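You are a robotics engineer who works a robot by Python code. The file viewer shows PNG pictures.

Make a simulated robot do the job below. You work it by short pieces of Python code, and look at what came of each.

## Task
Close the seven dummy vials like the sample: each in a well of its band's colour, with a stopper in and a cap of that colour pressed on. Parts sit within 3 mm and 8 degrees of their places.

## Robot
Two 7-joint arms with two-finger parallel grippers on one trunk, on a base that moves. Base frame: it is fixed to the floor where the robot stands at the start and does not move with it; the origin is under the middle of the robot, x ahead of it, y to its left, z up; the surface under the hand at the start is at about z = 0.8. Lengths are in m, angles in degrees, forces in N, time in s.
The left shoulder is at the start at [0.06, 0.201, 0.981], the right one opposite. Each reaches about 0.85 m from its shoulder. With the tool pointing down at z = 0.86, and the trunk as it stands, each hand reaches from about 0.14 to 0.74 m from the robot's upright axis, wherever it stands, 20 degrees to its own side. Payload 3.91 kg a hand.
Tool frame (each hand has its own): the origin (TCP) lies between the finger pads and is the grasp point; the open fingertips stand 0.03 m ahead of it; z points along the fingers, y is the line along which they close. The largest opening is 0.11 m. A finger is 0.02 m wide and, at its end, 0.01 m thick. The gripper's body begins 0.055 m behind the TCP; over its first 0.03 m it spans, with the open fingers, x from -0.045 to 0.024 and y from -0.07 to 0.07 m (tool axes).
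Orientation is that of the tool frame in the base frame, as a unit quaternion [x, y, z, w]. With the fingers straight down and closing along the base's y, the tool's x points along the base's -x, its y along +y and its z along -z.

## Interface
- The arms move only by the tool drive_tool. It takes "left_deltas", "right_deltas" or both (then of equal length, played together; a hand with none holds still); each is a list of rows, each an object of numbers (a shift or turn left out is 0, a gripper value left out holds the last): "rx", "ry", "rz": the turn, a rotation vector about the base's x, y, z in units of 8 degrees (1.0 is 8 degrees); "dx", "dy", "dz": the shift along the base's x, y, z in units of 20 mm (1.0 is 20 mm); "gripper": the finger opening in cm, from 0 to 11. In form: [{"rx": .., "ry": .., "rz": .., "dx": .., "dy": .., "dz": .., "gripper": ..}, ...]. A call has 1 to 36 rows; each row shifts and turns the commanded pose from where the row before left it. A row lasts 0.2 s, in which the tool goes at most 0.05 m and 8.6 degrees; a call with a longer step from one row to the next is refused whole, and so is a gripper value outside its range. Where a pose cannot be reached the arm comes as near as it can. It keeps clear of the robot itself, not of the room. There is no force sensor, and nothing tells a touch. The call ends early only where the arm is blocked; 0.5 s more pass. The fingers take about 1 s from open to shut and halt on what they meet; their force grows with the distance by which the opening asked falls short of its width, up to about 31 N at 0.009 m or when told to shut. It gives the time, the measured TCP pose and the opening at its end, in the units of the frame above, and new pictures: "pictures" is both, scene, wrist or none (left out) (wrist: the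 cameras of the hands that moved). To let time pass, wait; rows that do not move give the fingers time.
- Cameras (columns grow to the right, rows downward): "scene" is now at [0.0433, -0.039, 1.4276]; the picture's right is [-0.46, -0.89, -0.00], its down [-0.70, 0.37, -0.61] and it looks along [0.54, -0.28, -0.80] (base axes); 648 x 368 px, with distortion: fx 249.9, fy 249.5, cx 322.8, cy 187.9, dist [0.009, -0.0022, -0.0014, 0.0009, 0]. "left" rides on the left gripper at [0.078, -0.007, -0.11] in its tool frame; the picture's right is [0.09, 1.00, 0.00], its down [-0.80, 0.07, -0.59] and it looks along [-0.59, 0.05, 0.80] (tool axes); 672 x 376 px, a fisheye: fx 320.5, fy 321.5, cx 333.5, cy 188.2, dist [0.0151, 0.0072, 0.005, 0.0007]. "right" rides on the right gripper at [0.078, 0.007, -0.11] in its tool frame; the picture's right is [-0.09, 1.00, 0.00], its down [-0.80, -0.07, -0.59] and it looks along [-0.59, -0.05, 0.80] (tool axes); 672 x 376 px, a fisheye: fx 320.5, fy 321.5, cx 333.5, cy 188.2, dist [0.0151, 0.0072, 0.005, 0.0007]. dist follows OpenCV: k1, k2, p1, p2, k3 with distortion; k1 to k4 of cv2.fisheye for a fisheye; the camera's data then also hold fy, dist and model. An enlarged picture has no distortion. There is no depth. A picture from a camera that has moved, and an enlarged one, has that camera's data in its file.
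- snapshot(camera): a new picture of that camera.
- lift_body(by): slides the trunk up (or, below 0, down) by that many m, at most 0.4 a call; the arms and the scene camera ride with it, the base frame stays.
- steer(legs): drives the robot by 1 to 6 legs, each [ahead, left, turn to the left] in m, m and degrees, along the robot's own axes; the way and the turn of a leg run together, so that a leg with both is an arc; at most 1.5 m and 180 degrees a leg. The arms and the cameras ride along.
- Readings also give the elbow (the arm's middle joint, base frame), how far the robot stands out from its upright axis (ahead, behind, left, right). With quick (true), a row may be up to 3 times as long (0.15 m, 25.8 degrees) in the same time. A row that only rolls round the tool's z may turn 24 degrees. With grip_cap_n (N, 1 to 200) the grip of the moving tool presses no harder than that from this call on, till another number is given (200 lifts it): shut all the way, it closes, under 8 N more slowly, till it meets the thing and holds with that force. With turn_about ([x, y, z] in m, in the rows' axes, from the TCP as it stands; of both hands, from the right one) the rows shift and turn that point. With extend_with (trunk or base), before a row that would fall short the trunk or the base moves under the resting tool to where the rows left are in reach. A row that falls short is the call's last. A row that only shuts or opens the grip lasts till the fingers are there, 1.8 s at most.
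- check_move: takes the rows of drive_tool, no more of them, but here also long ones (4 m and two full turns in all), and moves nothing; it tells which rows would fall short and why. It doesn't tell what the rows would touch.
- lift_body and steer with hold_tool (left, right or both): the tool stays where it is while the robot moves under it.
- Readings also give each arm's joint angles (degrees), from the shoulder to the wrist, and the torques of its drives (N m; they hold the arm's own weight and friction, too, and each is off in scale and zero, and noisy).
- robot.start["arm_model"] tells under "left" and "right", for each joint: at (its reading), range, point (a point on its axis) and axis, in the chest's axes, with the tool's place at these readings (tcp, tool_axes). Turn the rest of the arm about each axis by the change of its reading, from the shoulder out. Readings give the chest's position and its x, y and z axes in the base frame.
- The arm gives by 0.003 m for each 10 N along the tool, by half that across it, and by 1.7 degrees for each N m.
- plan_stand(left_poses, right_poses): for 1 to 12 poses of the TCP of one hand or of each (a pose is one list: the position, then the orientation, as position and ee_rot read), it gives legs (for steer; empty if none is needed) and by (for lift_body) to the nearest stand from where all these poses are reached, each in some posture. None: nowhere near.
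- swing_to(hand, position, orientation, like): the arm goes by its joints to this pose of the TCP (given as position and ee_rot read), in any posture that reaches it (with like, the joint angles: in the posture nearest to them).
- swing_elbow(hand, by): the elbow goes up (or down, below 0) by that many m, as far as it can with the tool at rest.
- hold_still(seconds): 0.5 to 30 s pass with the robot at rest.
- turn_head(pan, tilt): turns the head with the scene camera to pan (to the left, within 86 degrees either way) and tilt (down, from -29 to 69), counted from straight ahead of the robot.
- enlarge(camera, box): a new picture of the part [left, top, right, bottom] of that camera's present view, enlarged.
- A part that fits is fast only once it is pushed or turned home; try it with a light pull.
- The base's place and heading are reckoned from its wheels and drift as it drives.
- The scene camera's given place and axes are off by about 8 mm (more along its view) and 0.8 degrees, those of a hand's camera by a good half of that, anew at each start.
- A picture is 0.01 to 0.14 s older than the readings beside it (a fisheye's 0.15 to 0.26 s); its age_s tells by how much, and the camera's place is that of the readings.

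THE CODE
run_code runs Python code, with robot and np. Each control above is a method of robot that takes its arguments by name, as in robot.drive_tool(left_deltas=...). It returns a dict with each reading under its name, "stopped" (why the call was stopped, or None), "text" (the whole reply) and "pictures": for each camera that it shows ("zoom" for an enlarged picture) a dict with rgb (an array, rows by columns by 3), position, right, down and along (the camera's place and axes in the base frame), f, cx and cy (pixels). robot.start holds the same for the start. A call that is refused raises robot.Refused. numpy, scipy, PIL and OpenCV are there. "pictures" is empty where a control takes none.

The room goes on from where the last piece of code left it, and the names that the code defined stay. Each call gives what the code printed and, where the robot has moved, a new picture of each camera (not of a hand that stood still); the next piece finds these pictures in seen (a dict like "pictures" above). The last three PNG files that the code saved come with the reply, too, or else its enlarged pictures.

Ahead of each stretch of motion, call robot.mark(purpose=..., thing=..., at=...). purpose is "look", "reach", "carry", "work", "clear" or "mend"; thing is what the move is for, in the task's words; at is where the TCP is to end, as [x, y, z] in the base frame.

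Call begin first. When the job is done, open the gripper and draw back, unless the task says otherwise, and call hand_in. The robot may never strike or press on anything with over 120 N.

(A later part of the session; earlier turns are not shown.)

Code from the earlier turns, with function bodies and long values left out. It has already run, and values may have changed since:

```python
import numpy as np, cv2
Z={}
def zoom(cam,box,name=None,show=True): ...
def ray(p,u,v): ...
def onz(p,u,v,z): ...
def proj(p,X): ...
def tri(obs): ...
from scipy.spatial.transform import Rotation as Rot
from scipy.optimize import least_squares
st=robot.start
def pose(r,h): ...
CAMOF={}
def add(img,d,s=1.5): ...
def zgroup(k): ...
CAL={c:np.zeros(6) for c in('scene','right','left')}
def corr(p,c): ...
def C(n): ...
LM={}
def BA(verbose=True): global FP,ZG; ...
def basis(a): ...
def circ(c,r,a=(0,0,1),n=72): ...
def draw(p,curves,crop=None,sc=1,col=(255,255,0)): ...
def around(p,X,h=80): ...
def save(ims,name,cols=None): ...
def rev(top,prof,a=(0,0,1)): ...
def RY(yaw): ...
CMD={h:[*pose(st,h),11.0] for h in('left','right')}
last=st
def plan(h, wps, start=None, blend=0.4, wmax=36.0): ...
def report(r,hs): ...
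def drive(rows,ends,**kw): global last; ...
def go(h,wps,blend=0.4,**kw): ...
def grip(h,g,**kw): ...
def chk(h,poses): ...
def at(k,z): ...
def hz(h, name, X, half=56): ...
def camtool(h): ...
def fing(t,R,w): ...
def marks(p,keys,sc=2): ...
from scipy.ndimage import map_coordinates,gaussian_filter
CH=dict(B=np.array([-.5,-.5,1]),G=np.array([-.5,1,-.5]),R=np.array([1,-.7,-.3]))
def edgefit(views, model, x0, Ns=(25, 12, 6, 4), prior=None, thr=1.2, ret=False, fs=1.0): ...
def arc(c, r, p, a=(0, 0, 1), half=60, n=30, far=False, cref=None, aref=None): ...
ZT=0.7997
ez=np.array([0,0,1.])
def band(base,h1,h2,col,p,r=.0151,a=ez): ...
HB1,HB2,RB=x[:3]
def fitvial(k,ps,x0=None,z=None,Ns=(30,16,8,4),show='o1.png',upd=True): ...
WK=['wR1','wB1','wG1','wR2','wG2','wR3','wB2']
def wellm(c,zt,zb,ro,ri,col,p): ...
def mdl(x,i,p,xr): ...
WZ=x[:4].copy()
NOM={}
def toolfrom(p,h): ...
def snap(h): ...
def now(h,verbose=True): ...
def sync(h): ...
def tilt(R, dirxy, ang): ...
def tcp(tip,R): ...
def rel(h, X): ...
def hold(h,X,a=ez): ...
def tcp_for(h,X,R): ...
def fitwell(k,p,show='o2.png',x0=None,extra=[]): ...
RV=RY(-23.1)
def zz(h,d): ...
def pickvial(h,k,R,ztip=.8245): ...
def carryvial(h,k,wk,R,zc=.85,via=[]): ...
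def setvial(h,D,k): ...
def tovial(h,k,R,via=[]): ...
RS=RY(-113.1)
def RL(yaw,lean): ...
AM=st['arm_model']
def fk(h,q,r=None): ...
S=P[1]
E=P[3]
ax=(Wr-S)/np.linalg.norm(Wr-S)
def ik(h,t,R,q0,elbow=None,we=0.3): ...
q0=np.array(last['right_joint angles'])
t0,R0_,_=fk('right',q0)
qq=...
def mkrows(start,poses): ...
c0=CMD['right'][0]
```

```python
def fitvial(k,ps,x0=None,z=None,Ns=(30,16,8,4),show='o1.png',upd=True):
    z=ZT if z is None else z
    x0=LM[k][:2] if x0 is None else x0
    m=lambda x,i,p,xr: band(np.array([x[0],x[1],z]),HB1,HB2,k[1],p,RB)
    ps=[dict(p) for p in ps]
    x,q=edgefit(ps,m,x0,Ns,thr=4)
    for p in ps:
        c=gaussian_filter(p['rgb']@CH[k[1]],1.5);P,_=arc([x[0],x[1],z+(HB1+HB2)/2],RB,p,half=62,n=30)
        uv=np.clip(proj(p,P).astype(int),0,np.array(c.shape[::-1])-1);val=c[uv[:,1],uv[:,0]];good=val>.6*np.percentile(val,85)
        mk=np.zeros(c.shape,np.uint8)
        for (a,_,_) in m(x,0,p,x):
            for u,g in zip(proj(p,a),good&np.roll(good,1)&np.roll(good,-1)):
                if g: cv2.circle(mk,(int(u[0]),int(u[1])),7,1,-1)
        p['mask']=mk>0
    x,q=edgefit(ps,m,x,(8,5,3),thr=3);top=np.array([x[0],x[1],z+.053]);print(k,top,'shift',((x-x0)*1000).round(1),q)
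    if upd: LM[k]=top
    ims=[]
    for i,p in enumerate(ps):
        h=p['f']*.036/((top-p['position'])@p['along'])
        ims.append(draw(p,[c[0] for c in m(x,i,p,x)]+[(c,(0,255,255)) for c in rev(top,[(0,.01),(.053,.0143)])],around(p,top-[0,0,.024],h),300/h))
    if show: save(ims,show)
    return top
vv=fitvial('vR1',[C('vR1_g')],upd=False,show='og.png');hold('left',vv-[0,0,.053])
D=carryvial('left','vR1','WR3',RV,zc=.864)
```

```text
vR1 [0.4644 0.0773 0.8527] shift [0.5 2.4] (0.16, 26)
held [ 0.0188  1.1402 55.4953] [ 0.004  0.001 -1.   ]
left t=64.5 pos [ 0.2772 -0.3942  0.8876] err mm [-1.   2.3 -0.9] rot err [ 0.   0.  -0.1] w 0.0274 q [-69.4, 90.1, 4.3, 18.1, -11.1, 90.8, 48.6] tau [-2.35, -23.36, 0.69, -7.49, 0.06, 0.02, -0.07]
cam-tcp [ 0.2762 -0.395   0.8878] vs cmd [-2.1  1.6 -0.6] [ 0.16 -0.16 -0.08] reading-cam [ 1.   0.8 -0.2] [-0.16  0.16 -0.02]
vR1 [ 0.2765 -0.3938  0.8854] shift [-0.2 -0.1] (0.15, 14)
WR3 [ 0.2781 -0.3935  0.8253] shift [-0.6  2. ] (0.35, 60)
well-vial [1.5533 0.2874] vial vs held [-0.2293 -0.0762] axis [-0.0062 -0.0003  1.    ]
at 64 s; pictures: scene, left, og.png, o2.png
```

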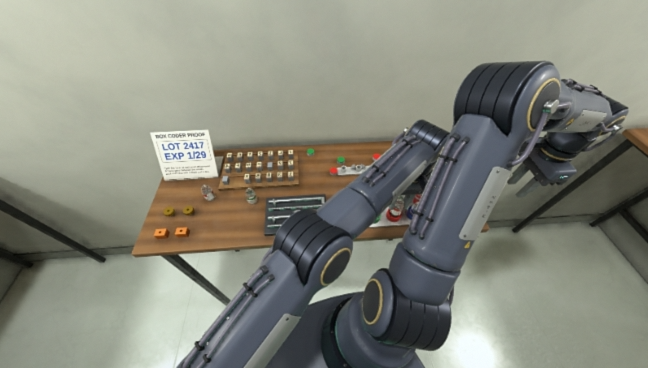

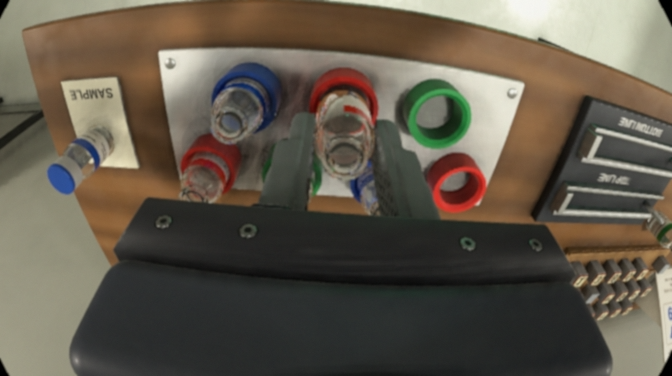

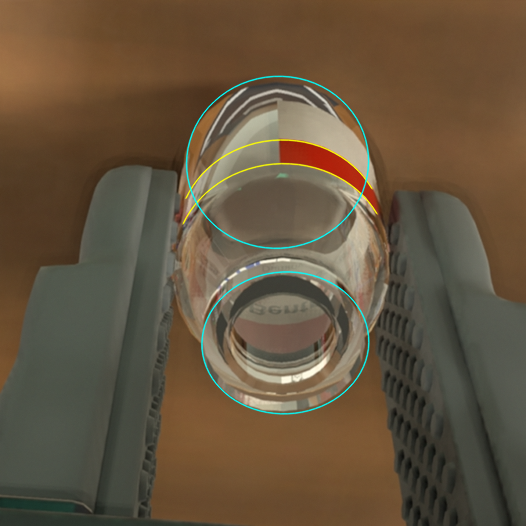

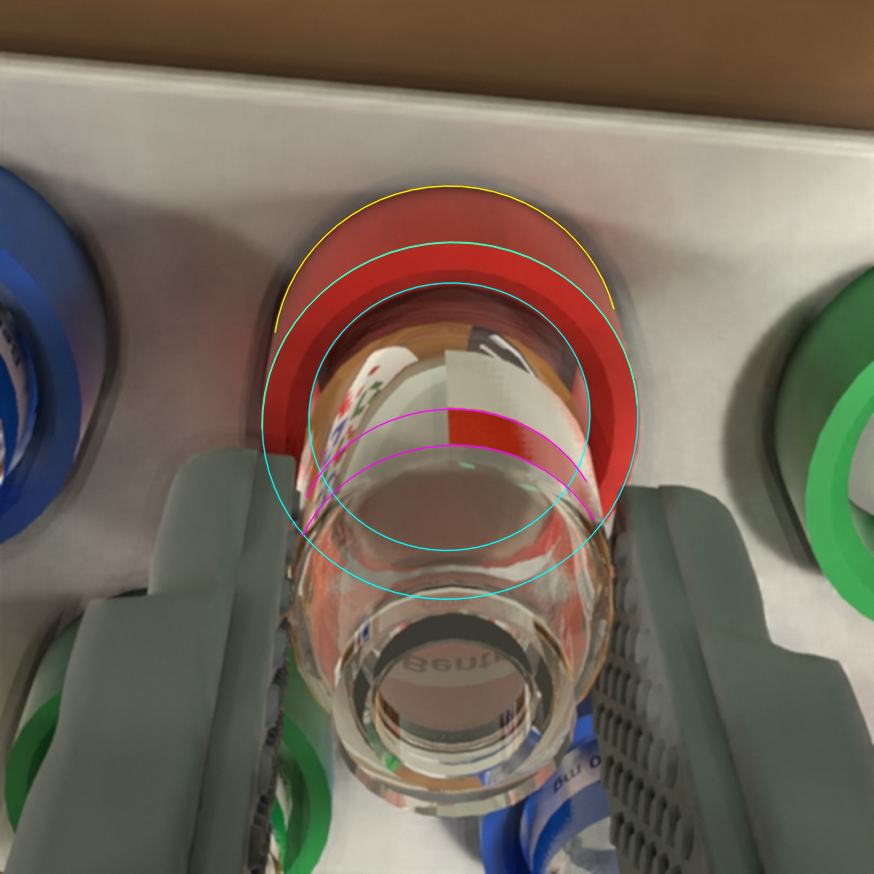

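```python
D[2]=.8608-CMD['left'][0][2]
setvial('left',D,'vR1');tovial('left','vG1',RV)
```

```text
left t=66.1 pos [ 0.2789 -0.3941  0.86  ] err mm [-0.6  2.2 -0.8] rot err [-0.14 -0.09 -0.1 ] w 0.0274 q [-68.9, 90.3, 4.2, 22.4, -11.1, 86.0, 49.0] tau [-2.94, -22.03, 0.75, -6.4, 0.06, 0.35, -0.01]
cam-tcp [ 0.2777 -0.3949  0.8612] vs cmd [-1.8  1.4  0.4] [ 0.   -0.11 -0.11] reading-cam [ 1.2  0.8 -1.2] [-0.14  0.02  0.  ]
base [ 0.2782 -0.3938  0.8058]
left t=66.9 pos [ 0.2782 -0.3947  0.8599] err mm [-1.3  1.6 -0.9] rot err [-0.11  0.02 -0.1 ] w 0.0436 q [-68.8, 90.3, 4.2, 22.5, -11.1, 86.0, 48.9] tau [-2.27, -22.62, 0.74, -7.43, 0.06, 0.1, -0.1]
left t=70.7 pos [ 0.5213 -0.0508  0.8984] err mm [-0.7  1.6  0.4] rot err [-0.11  0.02 -0.1 ] w 0.0436 q [-32.1, 54.0, -1.8, 68.6, -16.8, 68.7, 15.4] tau [-5.38, -17.99, 2.05, -6.53, 0.03, 0.0, -0.06]
cam-tcp [ 0.5196 -0.0508  0.8984] vs cmd [-2.4  1.6  0.4] [ 0.13 -0.09 -0.14] reading-cam [1.7 0.  0. ] [-0.24  0.11  0.03]
vG1 [ 0.5199 -0.0516  0.8527] shift [-2.1  0.8] (0.17, 32)
at 71 s; pictures: scene, left, o1.png
```

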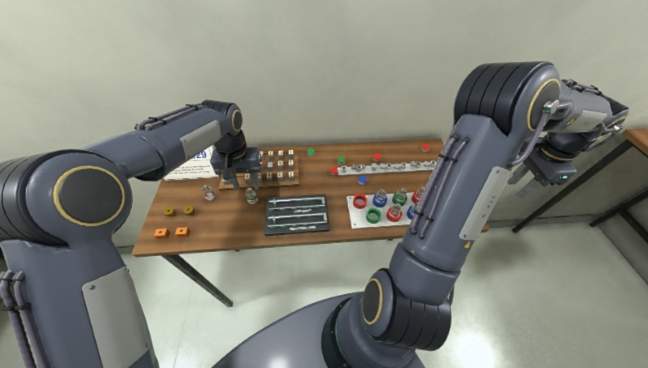

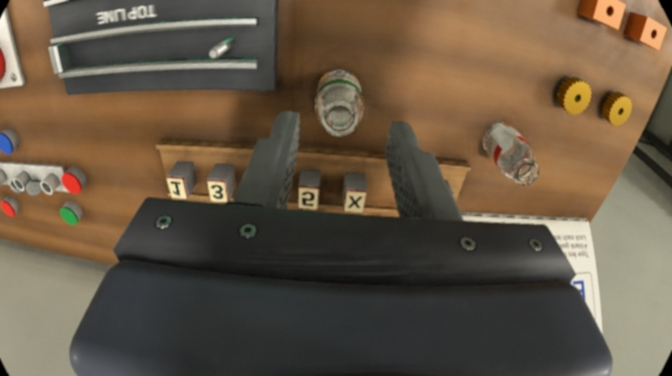

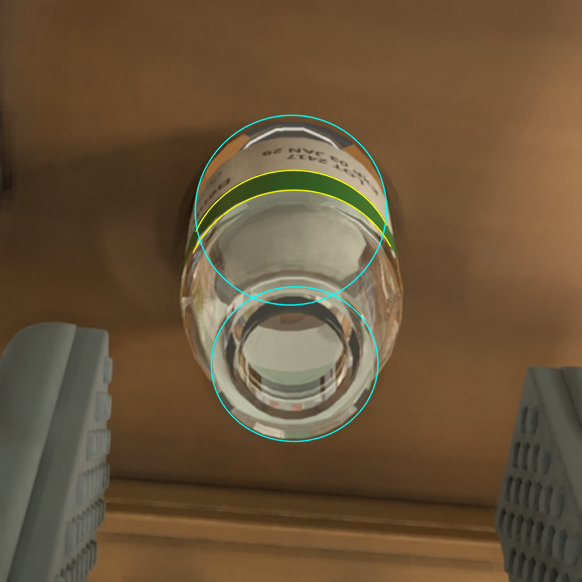

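```python
LM['vG1'][:2]-=np.array([.393,.92])*.0008
pickvial('left','vG1',RV,ztip=.8255)
assert .026<last['left_width']<.03
D=carryvial('left','vG1','WG2',RV,zc=.864)
```

```text
left t=72.1 pos [ 0.5215 -0.0531  0.856 ] err mm [-0.5  0.8  0.5] rot err [ 0.   0.  -0.1] w 0.0436 q [-31.2, 57.4, -2.2, 70.8, -17.3, 63.0, 16.0] tau [-5.45, -17.78, 1.87, -5.98, 0.03, -0.09, -0.02]
left t=73.7 pos [ 0.5213 -0.0529  0.8556] err mm [-0.7  1.   0.1] rot err [ 0.09 -0.14 -0.1 ] w 0.0282 q [-31.3, 57.4, -2.3, 70.9, -17.4, 62.8, 16.1] tau [-5.61, -17.64, 1.98, -6.45, 0.06, 0.01, -0.05]
cam-tcp [ 0.5204 -0.0523  0.855 ] vs cmd [-1.7  1.5 -0.5] [ 0.12 -0.26 -0.09] reading-cam [ 0.9 -0.6  0.6] [-0.03  0.12 -0.01]
vG1 [ 0.5202 -0.0511  0.8527] shift [0.6 1.2] (0.24, 32)
held [ 0.8029  0.9297 55.2881] [-0.0033  0.0038 -1.    ]
left t=77.3 pos [ 0.302  -0.3412  0.8877] err mm [-0.5  0.4 -0.6] rot err [-0.2   0.16 -0.08] w 0.0282 q [-65.2, 76.1, 2.8, 44.8, -10.8, 77.6, 47.2] tau [-2.91, -21.65, 1.07, -6.91, 0.03, -0.09, -0.05]
cam-tcp [ 0.3007 -0.341   0.8874] vs cmd [-1.8  0.6 -0.9] [-0.06 -0.05 -0.09] reading-cam [ 1.3 -0.2  0.3] [-0.14  0.21  0.01]
vG1 [ 0.3004 -0.3399  0.8851] shift [ 0.1 -0. ] (0.29, 40)
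WG2 [ 0.3013 -0.3396  0.8253] shift [-0.8  0.8] (0.37, 60)
well-vial [0.9017 0.2746] vial vs held [ 0.0943 -0.0131] axis [0.0036 0.0032 1.    ]
at 77 s; pictures: scene, left, og.png, o2.png
```

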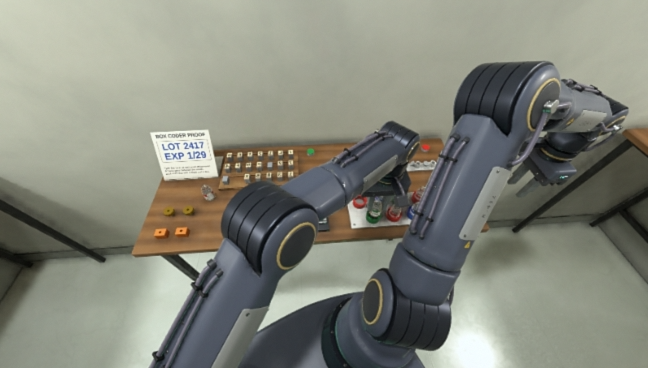

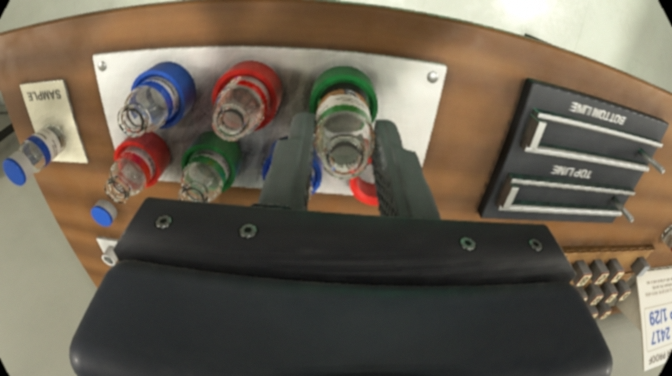

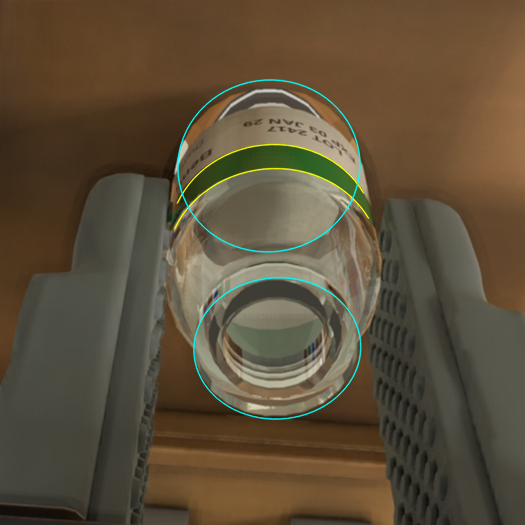

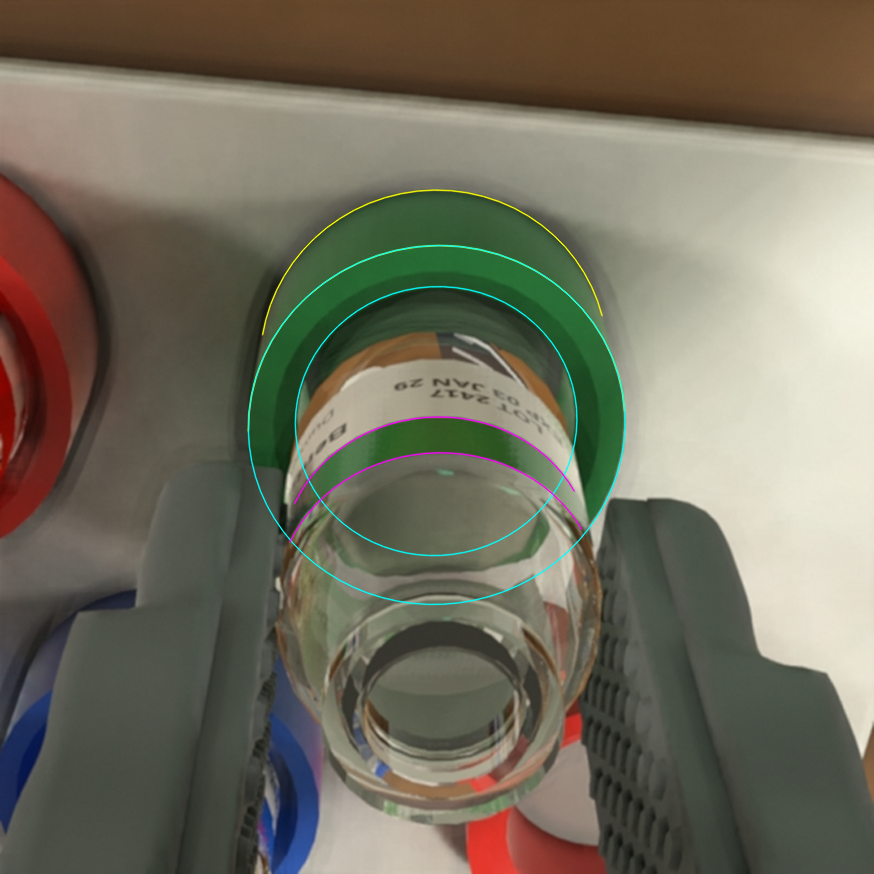

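```python
D[2]=.8608-CMD['left'][0][2]
setvial('left',D,'vG1');tovial('left','vR2',RV)
```

```text
left t=78.8 pos [ 0.3032 -0.3409  0.8605] err mm [ 0.   0.5 -0.3] rot err [-0.2   0.16 -0.08] w 0.0282 q [-64.7, 77.6, 2.6, 46.8, -10.9, 74.1, 47.3] tau [-2.5, -20.77, 1.19, -6.75, 0.04, -0.01, -0.1]
cam-tcp [ 0.3022 -0.3395  0.8607] vs cmd [-1.   1.8 -0.1] [-0.06 -0.11  0.04] reading-cam [ 1.  -1.4 -0.2] [-0.14  0.27 -0.12]
base [ 0.302  -0.3384  0.8054]
left t=79.6 pos [ 0.3017 -0.3396  0.8606] err mm [-1.5  1.8 -0.2] rot err [-0.07  0.25 -0.08] w 0.0438 q [-64.7, 77.5, 2.6, 47.0, -10.9, 74.1, 47.3] tau [-2.99, -21.48, 1.19, -7.05, 0.04, 0.04, -0.06]
left t=83.4 pos [0.5935 0.0604 0.8982] err mm [-0.6  1.2  0.2] rot err [-0.07  0.25 -0.08] w 0.0438 q [-19.2, 54.5, -2.4, 59.8, -17.7, 72.9, 0.9] tau [-6.17, -19.01, 1.81, -6.41, 0.0, -0.09, -0.02]
cam-tcp [0.5922 0.0618 0.8972] vs cmd [-1.9  2.6 -0.8] [ 0.06  0.12 -0.11] reading-cam [ 1.3 -1.4  1. ] [-0.13  0.13  0.03]
vR2 [0.5915 0.0609 0.8527] shift [-2.7  1.7] (0.29, 26)
at 83 s; pictures: scene, left, o1.png
```

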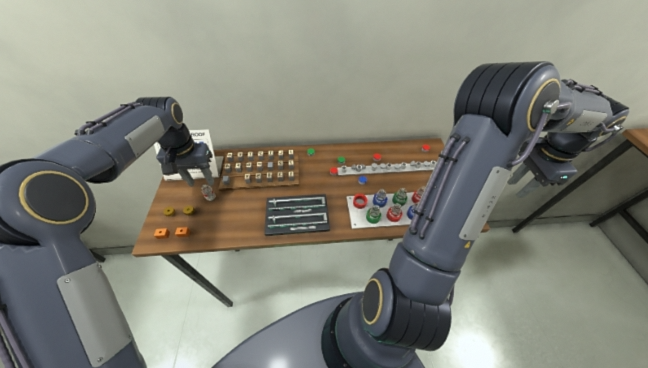

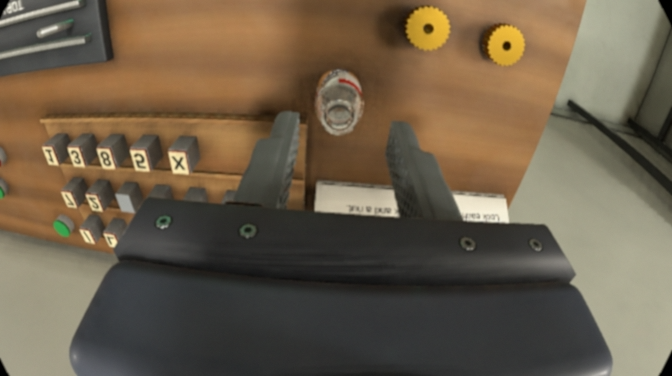

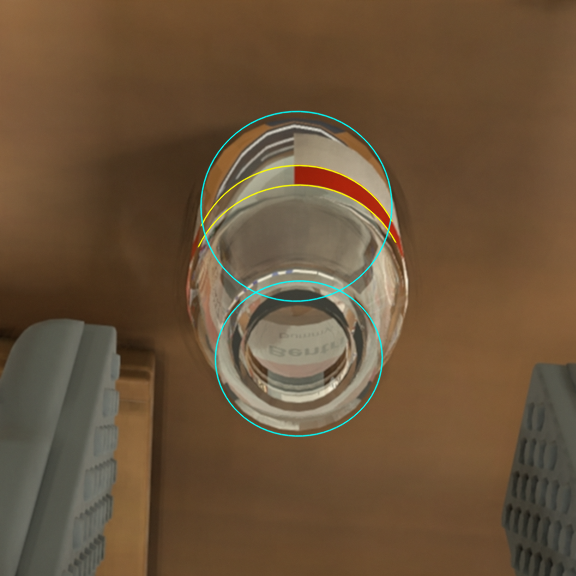

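```python
LM['vR2'][:2]-=np.array([.393,.92])*.0008
pickvial('left','vR2',RV,ztip=.8255)
assert .026<last['left_width']<.03
D=carryvial('left','vR2','WR1',RV,zc=.864)
```

```text
left t=84.9 pos [0.5923 0.0606 0.8565] err mm [-0.8  3.1  1. ] rot err [-0.09  0.14 -0.08] w 0.0438 q [-18.1, 57.1, -2.8, 63.0, -18.1, 66.9, 1.5] tau [-5.95, -18.15, 2.05, -6.67, 0.02, 0.11, -0.1]
left t=86.2 pos [0.5926 0.0599 0.8555] err mm [-0.5  2.4  0. ] rot err [ 0.05  0.22 -0.08] w 0.0278 q [-18.1, 57.2, -2.8, 62.6, -18.1, 67.3, 1.5] tau [-5.66, -17.58, 1.75, -5.74, -0.04, 0.01, -0.1]
cam-tcp [0.5914 0.0604 0.857 ] vs cmd [-1.7  2.9  1.5] [ 0.09  0.2  -0.02] reading-cam [ 1.2 -0.5 -1.5] [-0.05  0.03 -0.06]
vR2 [0.5931 0.061  0.8527] shift [1.9 0.9] (0.24, 26)
held [-1.4746  1.2445 57.3012] [ 0.0038  0.0001 -1.    ]
left t=90.0 pos [ 0.359  -0.3325  0.8917] err mm [-0.9  1.2  1.4] rot err [ 0.05  0.22 -0.08] w 0.0278 q [-60.4, 80.2, 2.2, 34.6, -11.7, 83.1, 41.2] tau [-3.59, -22.39, 0.93, -6.89, 0.03, -0.1, -0.01]
cam-tcp [ 0.3589 -0.3315  0.8902] vs cmd [-1.   2.2 -0.1] [ 0.09 -0.06 -0.05] reading-cam [ 0.1 -1.   1.5] [-0.04  0.28 -0.03]
vR2 [ 0.3606 -0.3308  0.8859] shift [-0.2 -0. ] (0.22, 26)
WR1 [ 0.3614 -0.3311  0.8253] shift [-0.3  2. ] (0.61, 60)
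well-vial [ 0.8115 -0.2625] vial vs held [-0.1704 -0.0344] axis [-0.0045  0.      1.    ]
at 90 s; pictures: scene, left, og.png, o2.png
```

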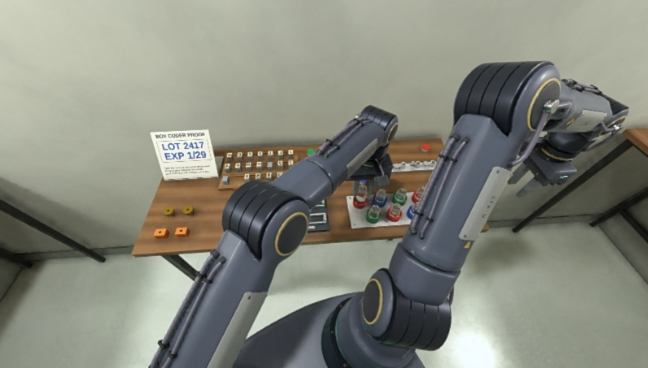

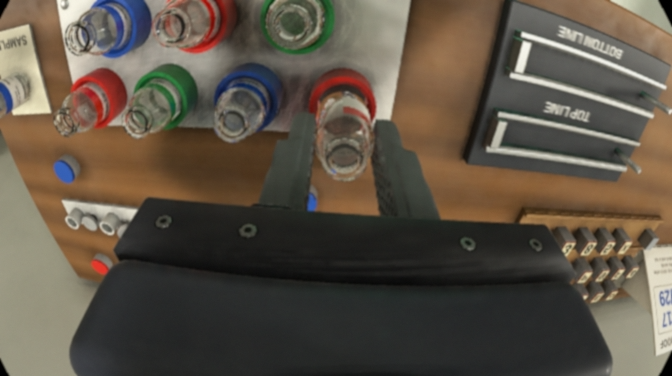

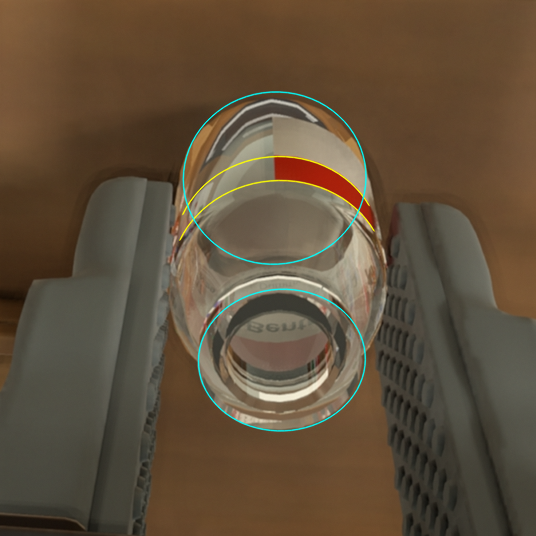

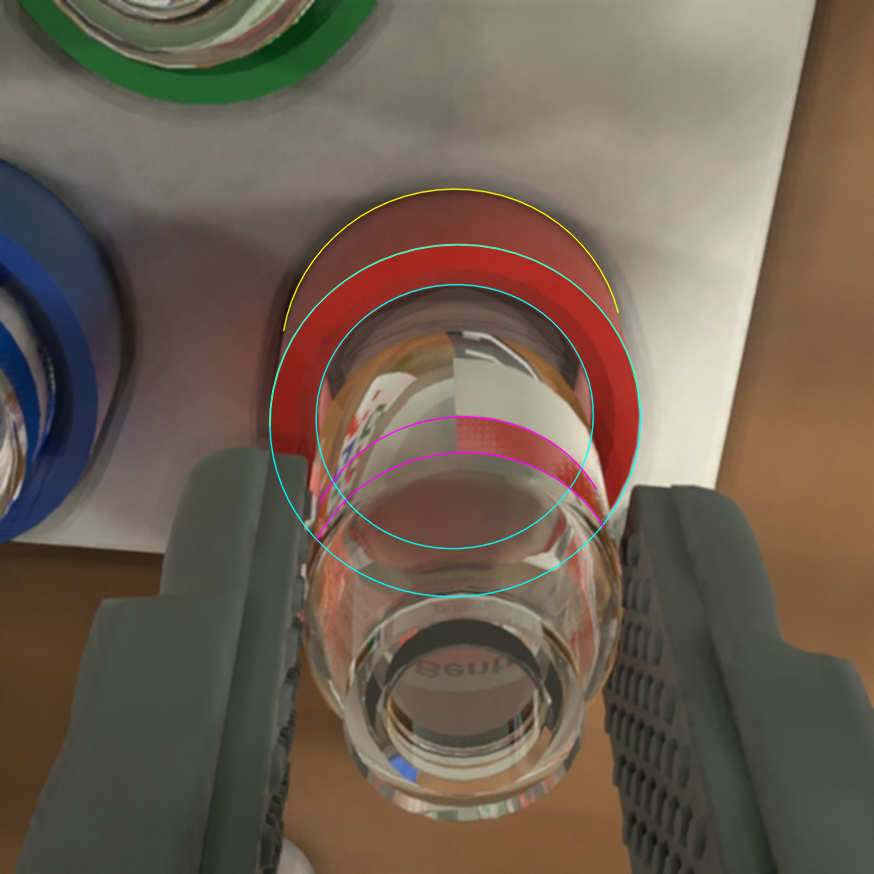

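```python
D[2]=.8608-CMD['left'][0][2]
setvial('left',D,'vR2')
def simcam(h,t,R):
    p=dict(st['pictures'][h]);p['position']=t+R@NOM[h][0];p['right'],p['down'],p['along']=(R@NOM[h][1]).T;return corr(p,CAL[h])
WK2=['W'+k[1:] for k in WK]
for tip,yaw,ln in(([.40,-.08,.905],-35,35),([.38,-.08,.905],-35,40),([.37,-.08,.905],-45,40)):
    R=tilt(RY(yaw),[.1,1],ln);p=simcam('left',tcp(tip,R),R);print(p['position'],proj(p,[at(k,.86) for k in WK2]+[LM['H1'],LM['H4'],LM['H7']]).round().tolist())
    chk('left',[(CMD['left'][0]+[0,0,.055],RV),(tcp(tip,R),R)])
```

```text
left t=91.4 pos [ 0.3602 -0.3323  0.8614] err mm [-0.3  1.6  0.6] rot err [0.   0.   0.03] w 0.0278 q [-60.0, 81.5, 2.0, 37.2, -11.8, 79.0, 41.5] tau [-4.11, -19.9, 1.67, -5.65, 0.43, 0.16, -0.06]
cam-tcp [ 0.36   -0.3328  0.8614] vs cmd [-0.5  1.1  0.6] [ 0.13 -0.07 -0.07] reading-cam [ 0.2  0.5 -0. ] [-0.13  0.07  0.1 ]
base [ 0.3619 -0.3321  0.8041]
left t=92.3 pos [ 0.3594 -0.3319  0.8605] err mm [-1.1  2.  -0.3] rot err [0.02 0.11 0.03] w 0.0436 q [-60.0, 81.6, 2.0, 37.4, -11.8, 78.9, 41.6] tau [-3.17, -22.46, 1.14, -6.77, 0.04, -0.03, -0.11]
[0.3428 0.0309 1.0064] [[191.0, 113.0], [167.0, 107.0], [149.0, 103.0], [133.0, 99.0], [160.0, 74.0], [140.0, 73.0], [125.0, 72.0], [265.0, 176.0], [204.0, 153.0], [164.0, 137.0]]
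every row is in reach
[0.3237 0.0392 0.9969] [[216.0, 115.0], [192.0, 107.0], [174.0, 100.0], [159.0, 95.0], [186.0, 76.0], [166.0, 73.0], [151.0, 69.0], [286.0, 177.0], [227.0, 149.0], [188.0, 130.0]]
every row is in reach
[0.3203 0.0473 0.9896] [[236.0, 138.0], [213.0, 133.0], [194.0, 129.0], [179.0, 125.0], [201.0, 106.0], [182.0, 104.0], [167.0, 103.0], [314.0, 187.0], [253.0, 167.0], [213.0, 153.0]]
every row is in reach
at 92 s; pictures: scene, left
```

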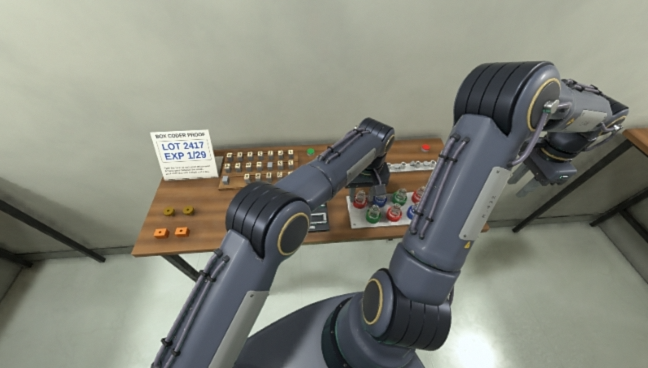

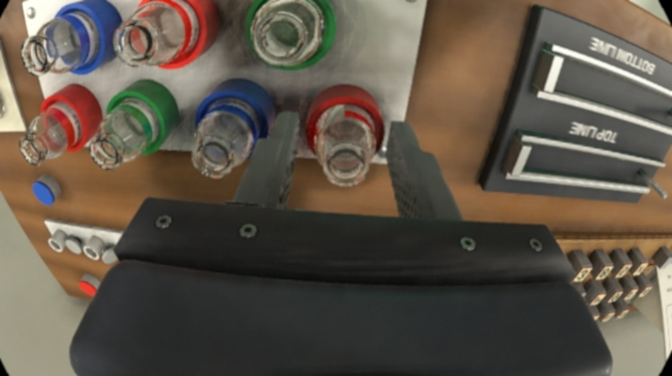

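```python
zz('left',dict(m1=[15,0,185,180],m2=[170,0,400,200]))
R=tilt(RY(-35),[.1,1],35);pk=tcp([.39,-.08,.905],R)
robot.mark(purpose='clear',thing='red vial',at=pk.tolist())
go('left',[(CMD['left'][0]+[0,0,.055],None,None,.13),(pk,R,None,.2)]);now('left')
zz('left',dict(m3=[100,55,212,150]))
zz('scene',dict(m4=[340,178,445,235],m5=[325,140,445,190]))
```

```text
left t=95.0 pos [ 0.3905 -0.0603  0.93  ] err mm [-1.2  2.6  0.4] rot err [ 0.17 -0.   -0.01] w 0.0436 q [-9.0, 32.8, 23.9, 106.6, 2.8, 38.6, -7.6] tau [-4.51, -11.71, 3.71, -5.68, 0.31, -0.16, -0.01]
cam-tcp [ 0.3908 -0.0618  0.9295] vs cmd [-0.9  1.1 -0.1] [ 0.36 -0.09 -0.04] reading-cam [-0.3  1.5  0.5] [-0.19  0.09  0.03]
at 95 s; pictures: scene, left, 247_zoom.png, 248_zoom.png, 249_zoom.png
```

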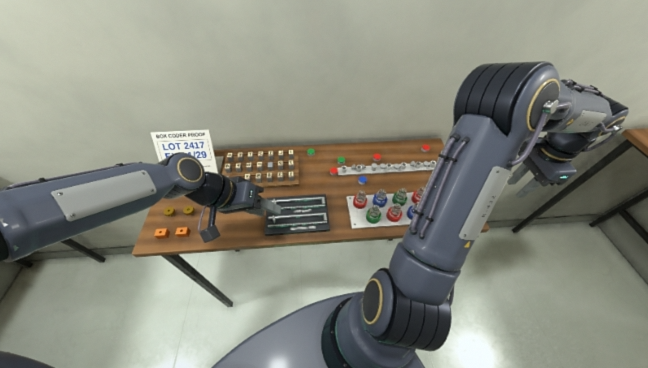

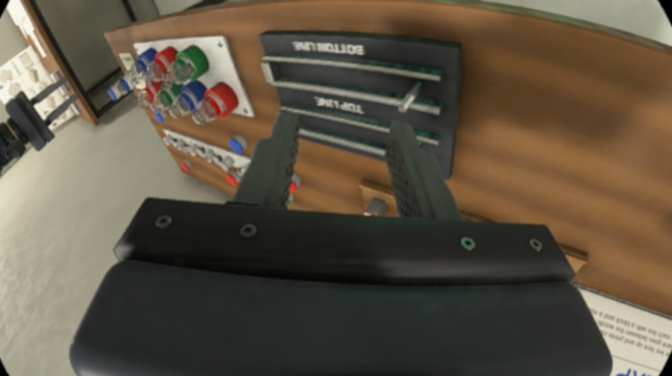

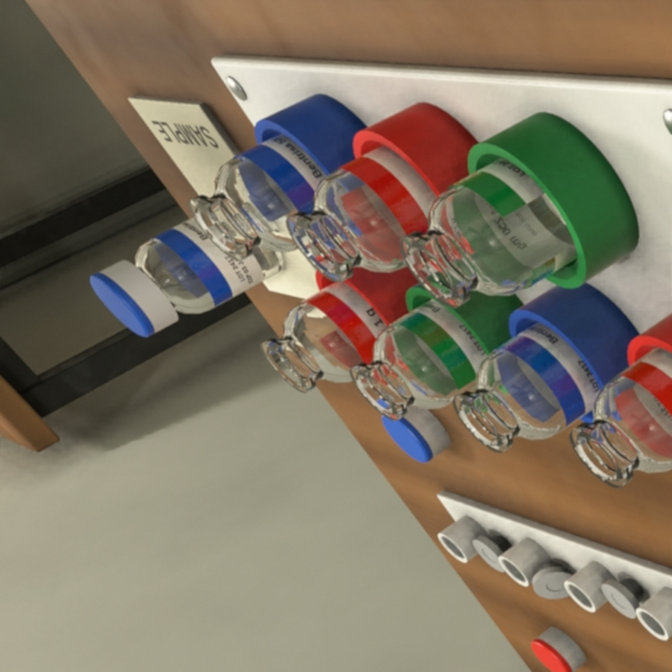

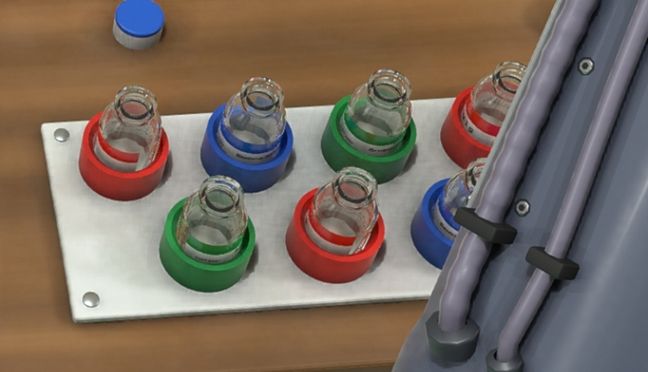

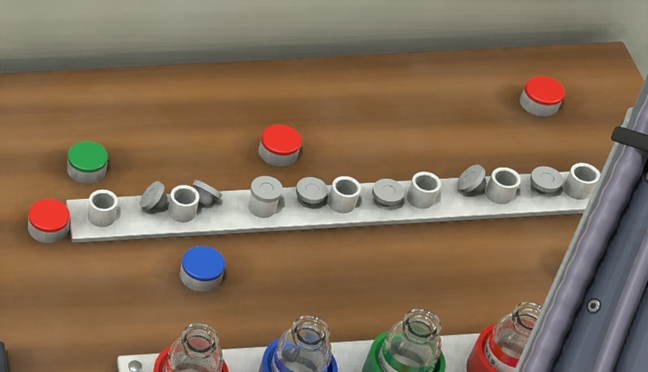

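```python
def holderm(c,p,ro=.0085,ri=.0065):
    o=[]
    P,rad=arc(c,ro,p,half=178,n=50);o.append((P,P-rad*.001,np.ones(3)/2))
    P,rad=arc(c,ri,p,half=178,n=50);o.append((P,P+rad*.001,np.ones(3)/2))
    return o
def capm(c,col,p,r=.01255,a=ez,h=.012,full=False):
    o=[]
    P,rad=arc(c-a*.0005,r,p,a,half=80,far=True);o.append((P,P-rad*.001,CH[col]))
    P,rad=arc(c-a*.0022,r,p,a,half=75);o.append((P,P+a*.001,CH[col]))
    if full: P,rad=arc(c-a*h,r,p,a,half=70);o.append((P,P+a*.001,None))
    return o
def inview(p,X,m=25):
    if (X-p['position'])@p['along']<.02: return False
    u,v=proj(p,X)[0];H,W=p['rgb'].shape[:2];return m<u<W-m and m<v<H-m
def occl(n,X):
    # hidden by the hand's own fingers or body
    h=CAMOF[n]
    if h=='scene': return False
    t,R=toolfrom(Z[n],h);o=R.T@(C(n)['position']-t);d=R.T@(X-t)-o
    s=np.linspace(0,1,200)[:,None];Q=o+s*d
    return bool(((Q[:,2]<-.05)&(Q[:,2]>-.09)&(Q[:,0]<.03)&(abs(Q[:,1])<.08)).any() or ((Q[:,2]<.036)&(abs(Q[:,0])<.016)&(abs(Q[:,1])>.009)&(abs(Q[:,1])<.045)).any())
AUTO=[];ims=[]
for n in Z:
    if CAMOF[n]=='scene' and n not in('s1','s2','s3','s7'): continue
    if CAMOF[n]=='left' or n in('a5',) or n.endswith(('_g','_h','_w')): continue
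    p=C(n)
    for k in['H1','H2','H4','H5','H6','H7','cR1','cR2','cR3','cG1','cG2','cB1','cB2']:
        X=LM[k];s=p['f']/((X-p['position'])@p['along'])/1000
        if not inview(p,X,s*9) or occl(n,X): continue
        m=(lambda x,i,p,xr: holderm(np.array([x[0],x[1],X[2]]),p,.0085*x[2],.0065*x[2])) if k[0]=='H' else (lambda x,i,p,xr: capm(np.array([x[0],x[1],X[2]]),k[1],p,.01255*x[2]))
        try: x,q=edgefit([p],m,[X[0],X[1],1.],Ns=(int(s*2)+2,int(s)+2,4),thr=2.5)
        except Exception as e: continue
        Y=np.array([x[0],x[1],X[2]]);ok=q[0]<.55 and q[1]>(70 if k[0]=='H' else 50) and abs(x[2]-1)<.05
        print(n,k,((Y-X)*1000).round(1)[:2],round(x[2],3),q,round(s,1),'' if ok else 'BAD')
        if ok: AUTO.append((n,k,*proj(p,Y)[0],max(.5,s*.1)))
```

```text
s1 H1 [-0.3  0.1] 1.012 (0.35, 100) 2.5 
s1 H2 [0.  0.1] 1.011 (0.38, 100) 2.5 
s1 H4 [-0.3  0.1] 1.01 (0.37, 100) 2.5 
s1 cR1 [ 0.2 -0.2] 1.0 (0.16, 60) 2.5 
s1 cR2 [0.  0.1] 1.001 (0.19, 60) 2.4 
s1 cG1 [ 0.7 -0.4] 0.992 (0.11, 60) 2.4 
s1 cB1 [ 0.1 -0.2] 0.997 (0.15, 60) 2.6 
s2 H4 [-0.3  0.1] 1.01 (0.37, 100) 2.5 
s2 H5 [-0.6  0. ] 1.009 (0.38, 100) 2.5 
s2 H6 [-0.6  0. ] 1.016 (0.39, 100) 2.5 
s2 H7 [-0.6 -0.2] 1.023 (0.31, 100) 2.5 
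s2 cR3 [-0.1  0.1] 1.005 (0.29, 60) 2.3 
s2 cB2 [-0.  -0.2] 1.003 (0.25, 60) 2.6 
r1 H6 [ 0.2 -0.4] 1.013 (0.48, 100) 3.4 
r1 H7 [ 0.2 -0.4] 1.012 (0.53, 99) 3.5 
r1 cR3 [ 0.7 -0.6] 1.002 (0.23, 60) 3.1 
r1 cB2 [ 0.5 -0.1] 1.002 (0.08, 45) 3.8 BAD
s3 H1 [-0.5  0.1] 1.007 (0.65, 100) 3.9 BAD
s3 H2 [-0.1  0.2] 1.011 (0.64, 100) 3.9 BAD
s3 cG1 [ 0.3 -0.3] 1.006 (0.27, 60) 3.8 
s3 cB1 [-0.2  0. ] 1.007 (0.24, 60) 4.0 
r5 H6 [ 0.2 -0.3] 1.009 (0.86, 100) 6.7 BAD
fr1 H6 [ 0.1 -0.4] 1.014 (0.36, 100) 2.9 
fr1 cR3 [ 0.7 -0.7] 0.999 (0.29, 60) 2.6 
s7 H1 [-0.1  0.1] 1.011 (0.3, 100) 2.3 
s7 H2 [0.2 0.1] 1.013 (0.33, 100) 2.3 
s7 cR1 [ 0.4 -0.2] 0.997 (0.17, 60) 2.3 
s7 cG1 [ 0.9 -0.5] 0.983 (0.13, 60) 2.2 
s7 cG2 [ 0.2 -0.1] 0.99 (0.13, 60) 2.1 
s7 cB1 [ 0.4 -0.2] 0.995 (0.13, 60) 2.3 
r8 cB2 [ 0.5 -0.2] 0.999 (0.24, 60) 4.1 
a3 H4 [ 0.3 -0.1] 1.008 (0.87, 100) 8.3 BAD
a3 cR2 [ 0.2 -0.1] 1.008 (0.27, 60) 6.9 
a4 cG1 [ 0.6 -0. ] 0.995 (0.38, 60) 6.0 
c3 cB2 [-1.1  3.4] 1.021 (0.66, 54) 4.8 BAD
d2 H6 [ 0.7 -0.2] 1.005 (0.51, 100) 5.8 
d2 H7 [ 0.8 -0.1] 0.999 (0.69, 98) 5.7 BAD
d3 H4 [ 0.7 -0.3] 1.005 (0.29, 100) 6.9 
d3 H5 [ 0.6 -0.3] 1.004 (0.31, 97) 6.8 
d3 cR2 [ 0.6 -0.2] 0.998 (0.34, 49) 5.7 BAD
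d4 H1 [ 0.1 -0.9] 1.001 (0.69, 99) 3.9 BAD
d4 H2 [ 0.7 -0.6] 1.004 (0.58, 100) 3.8 BAD
d4 cR1 [ 0.4 -0.6] 1.014 (0.5, 60) 3.8 
d4 cG1 [ 0.8 -0.8] 1.005 (0.4, 60) 3.2 
d4 cG2 [-0.  -0.8] 1.019 (0.65, 60) 2.8 BAD
d4 cB1 [ 0.5 -0.2] 1.007 (0.29, 49) 4.4 BAD
e2 H6 [ 0.1 -1.8] 1.008 (0.75, 100) 9.5 BAD
e3 H4 [ 0.2 -1.5] 1.009 (0.43, 100) 8.7 
e4 H1 [ 0.2 -0.7] 1.014 (0.71, 100) 5.0 BAD
e4 H2 [ 0.4 -1.2] 1.008 (0.79, 100) 4.9 BAD
e4 cG1 [ 1.2 -0.9] 1.025 (0.63, 60) 3.9 BAD
g2 H6 [ 1.4 -0.9] 0.913 (0.33, 72) 7.8 BAD
i2 H1 [-0.8 -0.1] 1.031 (0.92, 100) 4.8 BAD
i2 H2 [-0.3  0.1] 1.007 (0.94, 100) 4.7 BAD
i2 cB1 [-1.  -0.5] 1.029 (0.5, 50) 5.4 BAD
k1 H6 [ 1.4 -2.2] 1.002 (0.43, 99) 6.8 
k1 H7 [ 1.5 -2.3] 1.007 (0.54, 99) 5.7 
k4 cR3 [ 1.6 -2.4] 1.01 (0.51, 60) 6.6
at 95 s; pictures: none, as the robot has not moved
```

```python
from scipy.sparse import lil_matrix
AUTO=[]
for n in Z:
    if CAMOF[n]=='scene' and n not in('s1','s2','s3','s7','s4','m4','m5'): continue
    if n in('a5','l2','l4','r3'): continue
    p=C(n)
    for k in['H1','H2','H4','H5','H6','H7','cR1','cR2','cR3','cG1','cG2','cB1','cB2']+WK2:
        X=LM[k];s=p['f']/((X-p['position'])@p['along'])/1000
        if k[0]=='W':
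            if not inview(p,X,s*14) or (occl(n,X) and not n.endswith('_w') and n not in('c1','c5')) or n=='m3': continue
            def m(x,i,p,xr):
                top=np.array([x[0],x[1],X[2]])
                P,rad=arc(top-[0,0,.0197],WZ[2]*x[2],p,half=70);o=[(P,P-rad*.001,CH[k[1]])]
                P,rad=arc(top,WZ[2]*x[2],p,half=100,n=40);o.append((P,P-rad*.001,None));return o
        else:
            if not inview(p,X,s*9) or occl(n,X): continue
            m=(lambda x,i,p,xr: holderm(np.array([x[0],x[1],X[2]]),p,.00862*x[2],.0065*x[2])) if k[0]=='H' else (lambda x,i,p,xr: capm(np.array([x[0],x[1],X[2]]),k[1],p,.01255*x[2]))
        try: x,q=edgefit([p],m,[X[0],X[1],1.],Ns=(int(s*2.5)+2,int(s)+2,4),thr=1.5)
        except Exception as e: continue
        Y=np.array([x[0],x[1],X[2]]);ok=q[0]<1.0 and q[1]>(70 if k[0]=='H' else 48) and abs(x[2]-1)<.035
        if k[0]=='W':print(n,k,((Y-X)*1000).round(1)[:2],round(x[2],3),q,round(s,1),'' if ok else 'BAD')
        if ok: AUTO.append((n,k,*proj(p,Y)[0],max(.6,s*.12,q[0]*1.5)))
print(len(AUTO))
save([Z[n]['rgb'] for n in('k1','k2','k3','c6')],'o1.png',2)
```

```text
s4 WR1 [-0.1 -0.5] 1.008 (0.12, 70) 2.1 
s4 WB1 [-0.1 -0.6] 1.007 (0.1, 70) 2.1 
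s4 WG1 [-0.3 -0.4] 1.005 (0.15, 70) 2.1 
s4 WR2 [-0.2 -0.5] 1.008 (0.12, 70) 2.1 
s4 WG2 [ 0.  -0.7] 1.012 (0.1, 70) 2.2 
s4 WR3 [-0.2 -0.8] 1.009 (0.11, 70) 2.2 
s4 WB2 [-0.2 -0.5] 1.006 (0.08, 70) 2.2 
c1 WB1 [-1.7  0.5] 0.99 (0.25, 70) 7.5 
c5 WB1 [ 1.4 -1.3] 1.012 (0.53, 68) 8.8 
c6 WB2 [ 1.  -1.2] 1.003 (0.23, 34) 6.0 BAD
c7 WR1 [ 1.5 -1. ] 1.011 (0.42, 70) 9.4 
vG2_w WG1 [-0.3 -0.4] 1.002 (0.25, 68) 7.4 
f2 WB1 [-0.4 -0.7] 1.003 (0.21, 69) 9.2 
vB2_w WB2 [-1.5 -1.2] 0.988 (0.2, 69) 7.6 
vR3_w WR2 [ 1.5 -1.3] 1.008 (0.17, 69) 7.4 
j2 WB1 [ 1.5 -1. ] 1.008 (0.15, 70) 4.6 
j2 WG1 [ 1.4 -1.1] 1.009 (0.15, 69) 4.6 
k2 WR2 [-0.9 -0.6] 1.007 (1.62, 60) 4.4 BAD
vR1_w WR3 [-0.2  1.8] 1.011 (0.17, 69) 7.1 
vG1_w WG2 [-0.7  0.8] 0.998 (0.21, 69) 7.1 
vR2_w WR1 [-0.4  2.1] 0.994 (0.35, 69) 7.0 
m1 WG1 [-0.4  1.1] 1.015 (0.14, 69) 3.4 
m1 WR2 [-0.5  0.7] 1.014 (0.17, 69) 3.5 
m1 WR3 [-0.6 -1.2] 0.998 (1.78, 28) 4.2 BAD
m1 WB2 [-0.9  1.2] 1.013 (0.16, 65) 4.3 
m2 WR1 [0.2 2. ] 1.016 (0.16, 70) 4.7 
m2 WB1 [-0.2  1.6] 1.013 (0.22, 62) 4.8 
m2 WG2 [-0.4  2. ] 1.015 (0.28, 67) 5.8 
m4 WR1 [ 0.  -0.6] 1.008 (0.11, 64) 2.1 
m4 WB1 [-0.1 -0.7] 1.008 (0.14, 70) 2.1 
m4 WG1 [-0.2 -0.5] 1.005 (0.22, 66) 2.1 
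m4 WR2 [-0.3 -0.6] 1.013 (0.32, 57) 2.1 
m4 WG2 [-0.  -0.8] 1.009 (0.1, 70) 2.2 
m4 WR3 [-0.2 -0.8] 1.009 (0.1, 70) 2.2 
m4 WB2 [-0.8 -1.8] 1.069 (0.43, 54) 2.2 BAD
104
at 95 s; pictures: o1.png
```

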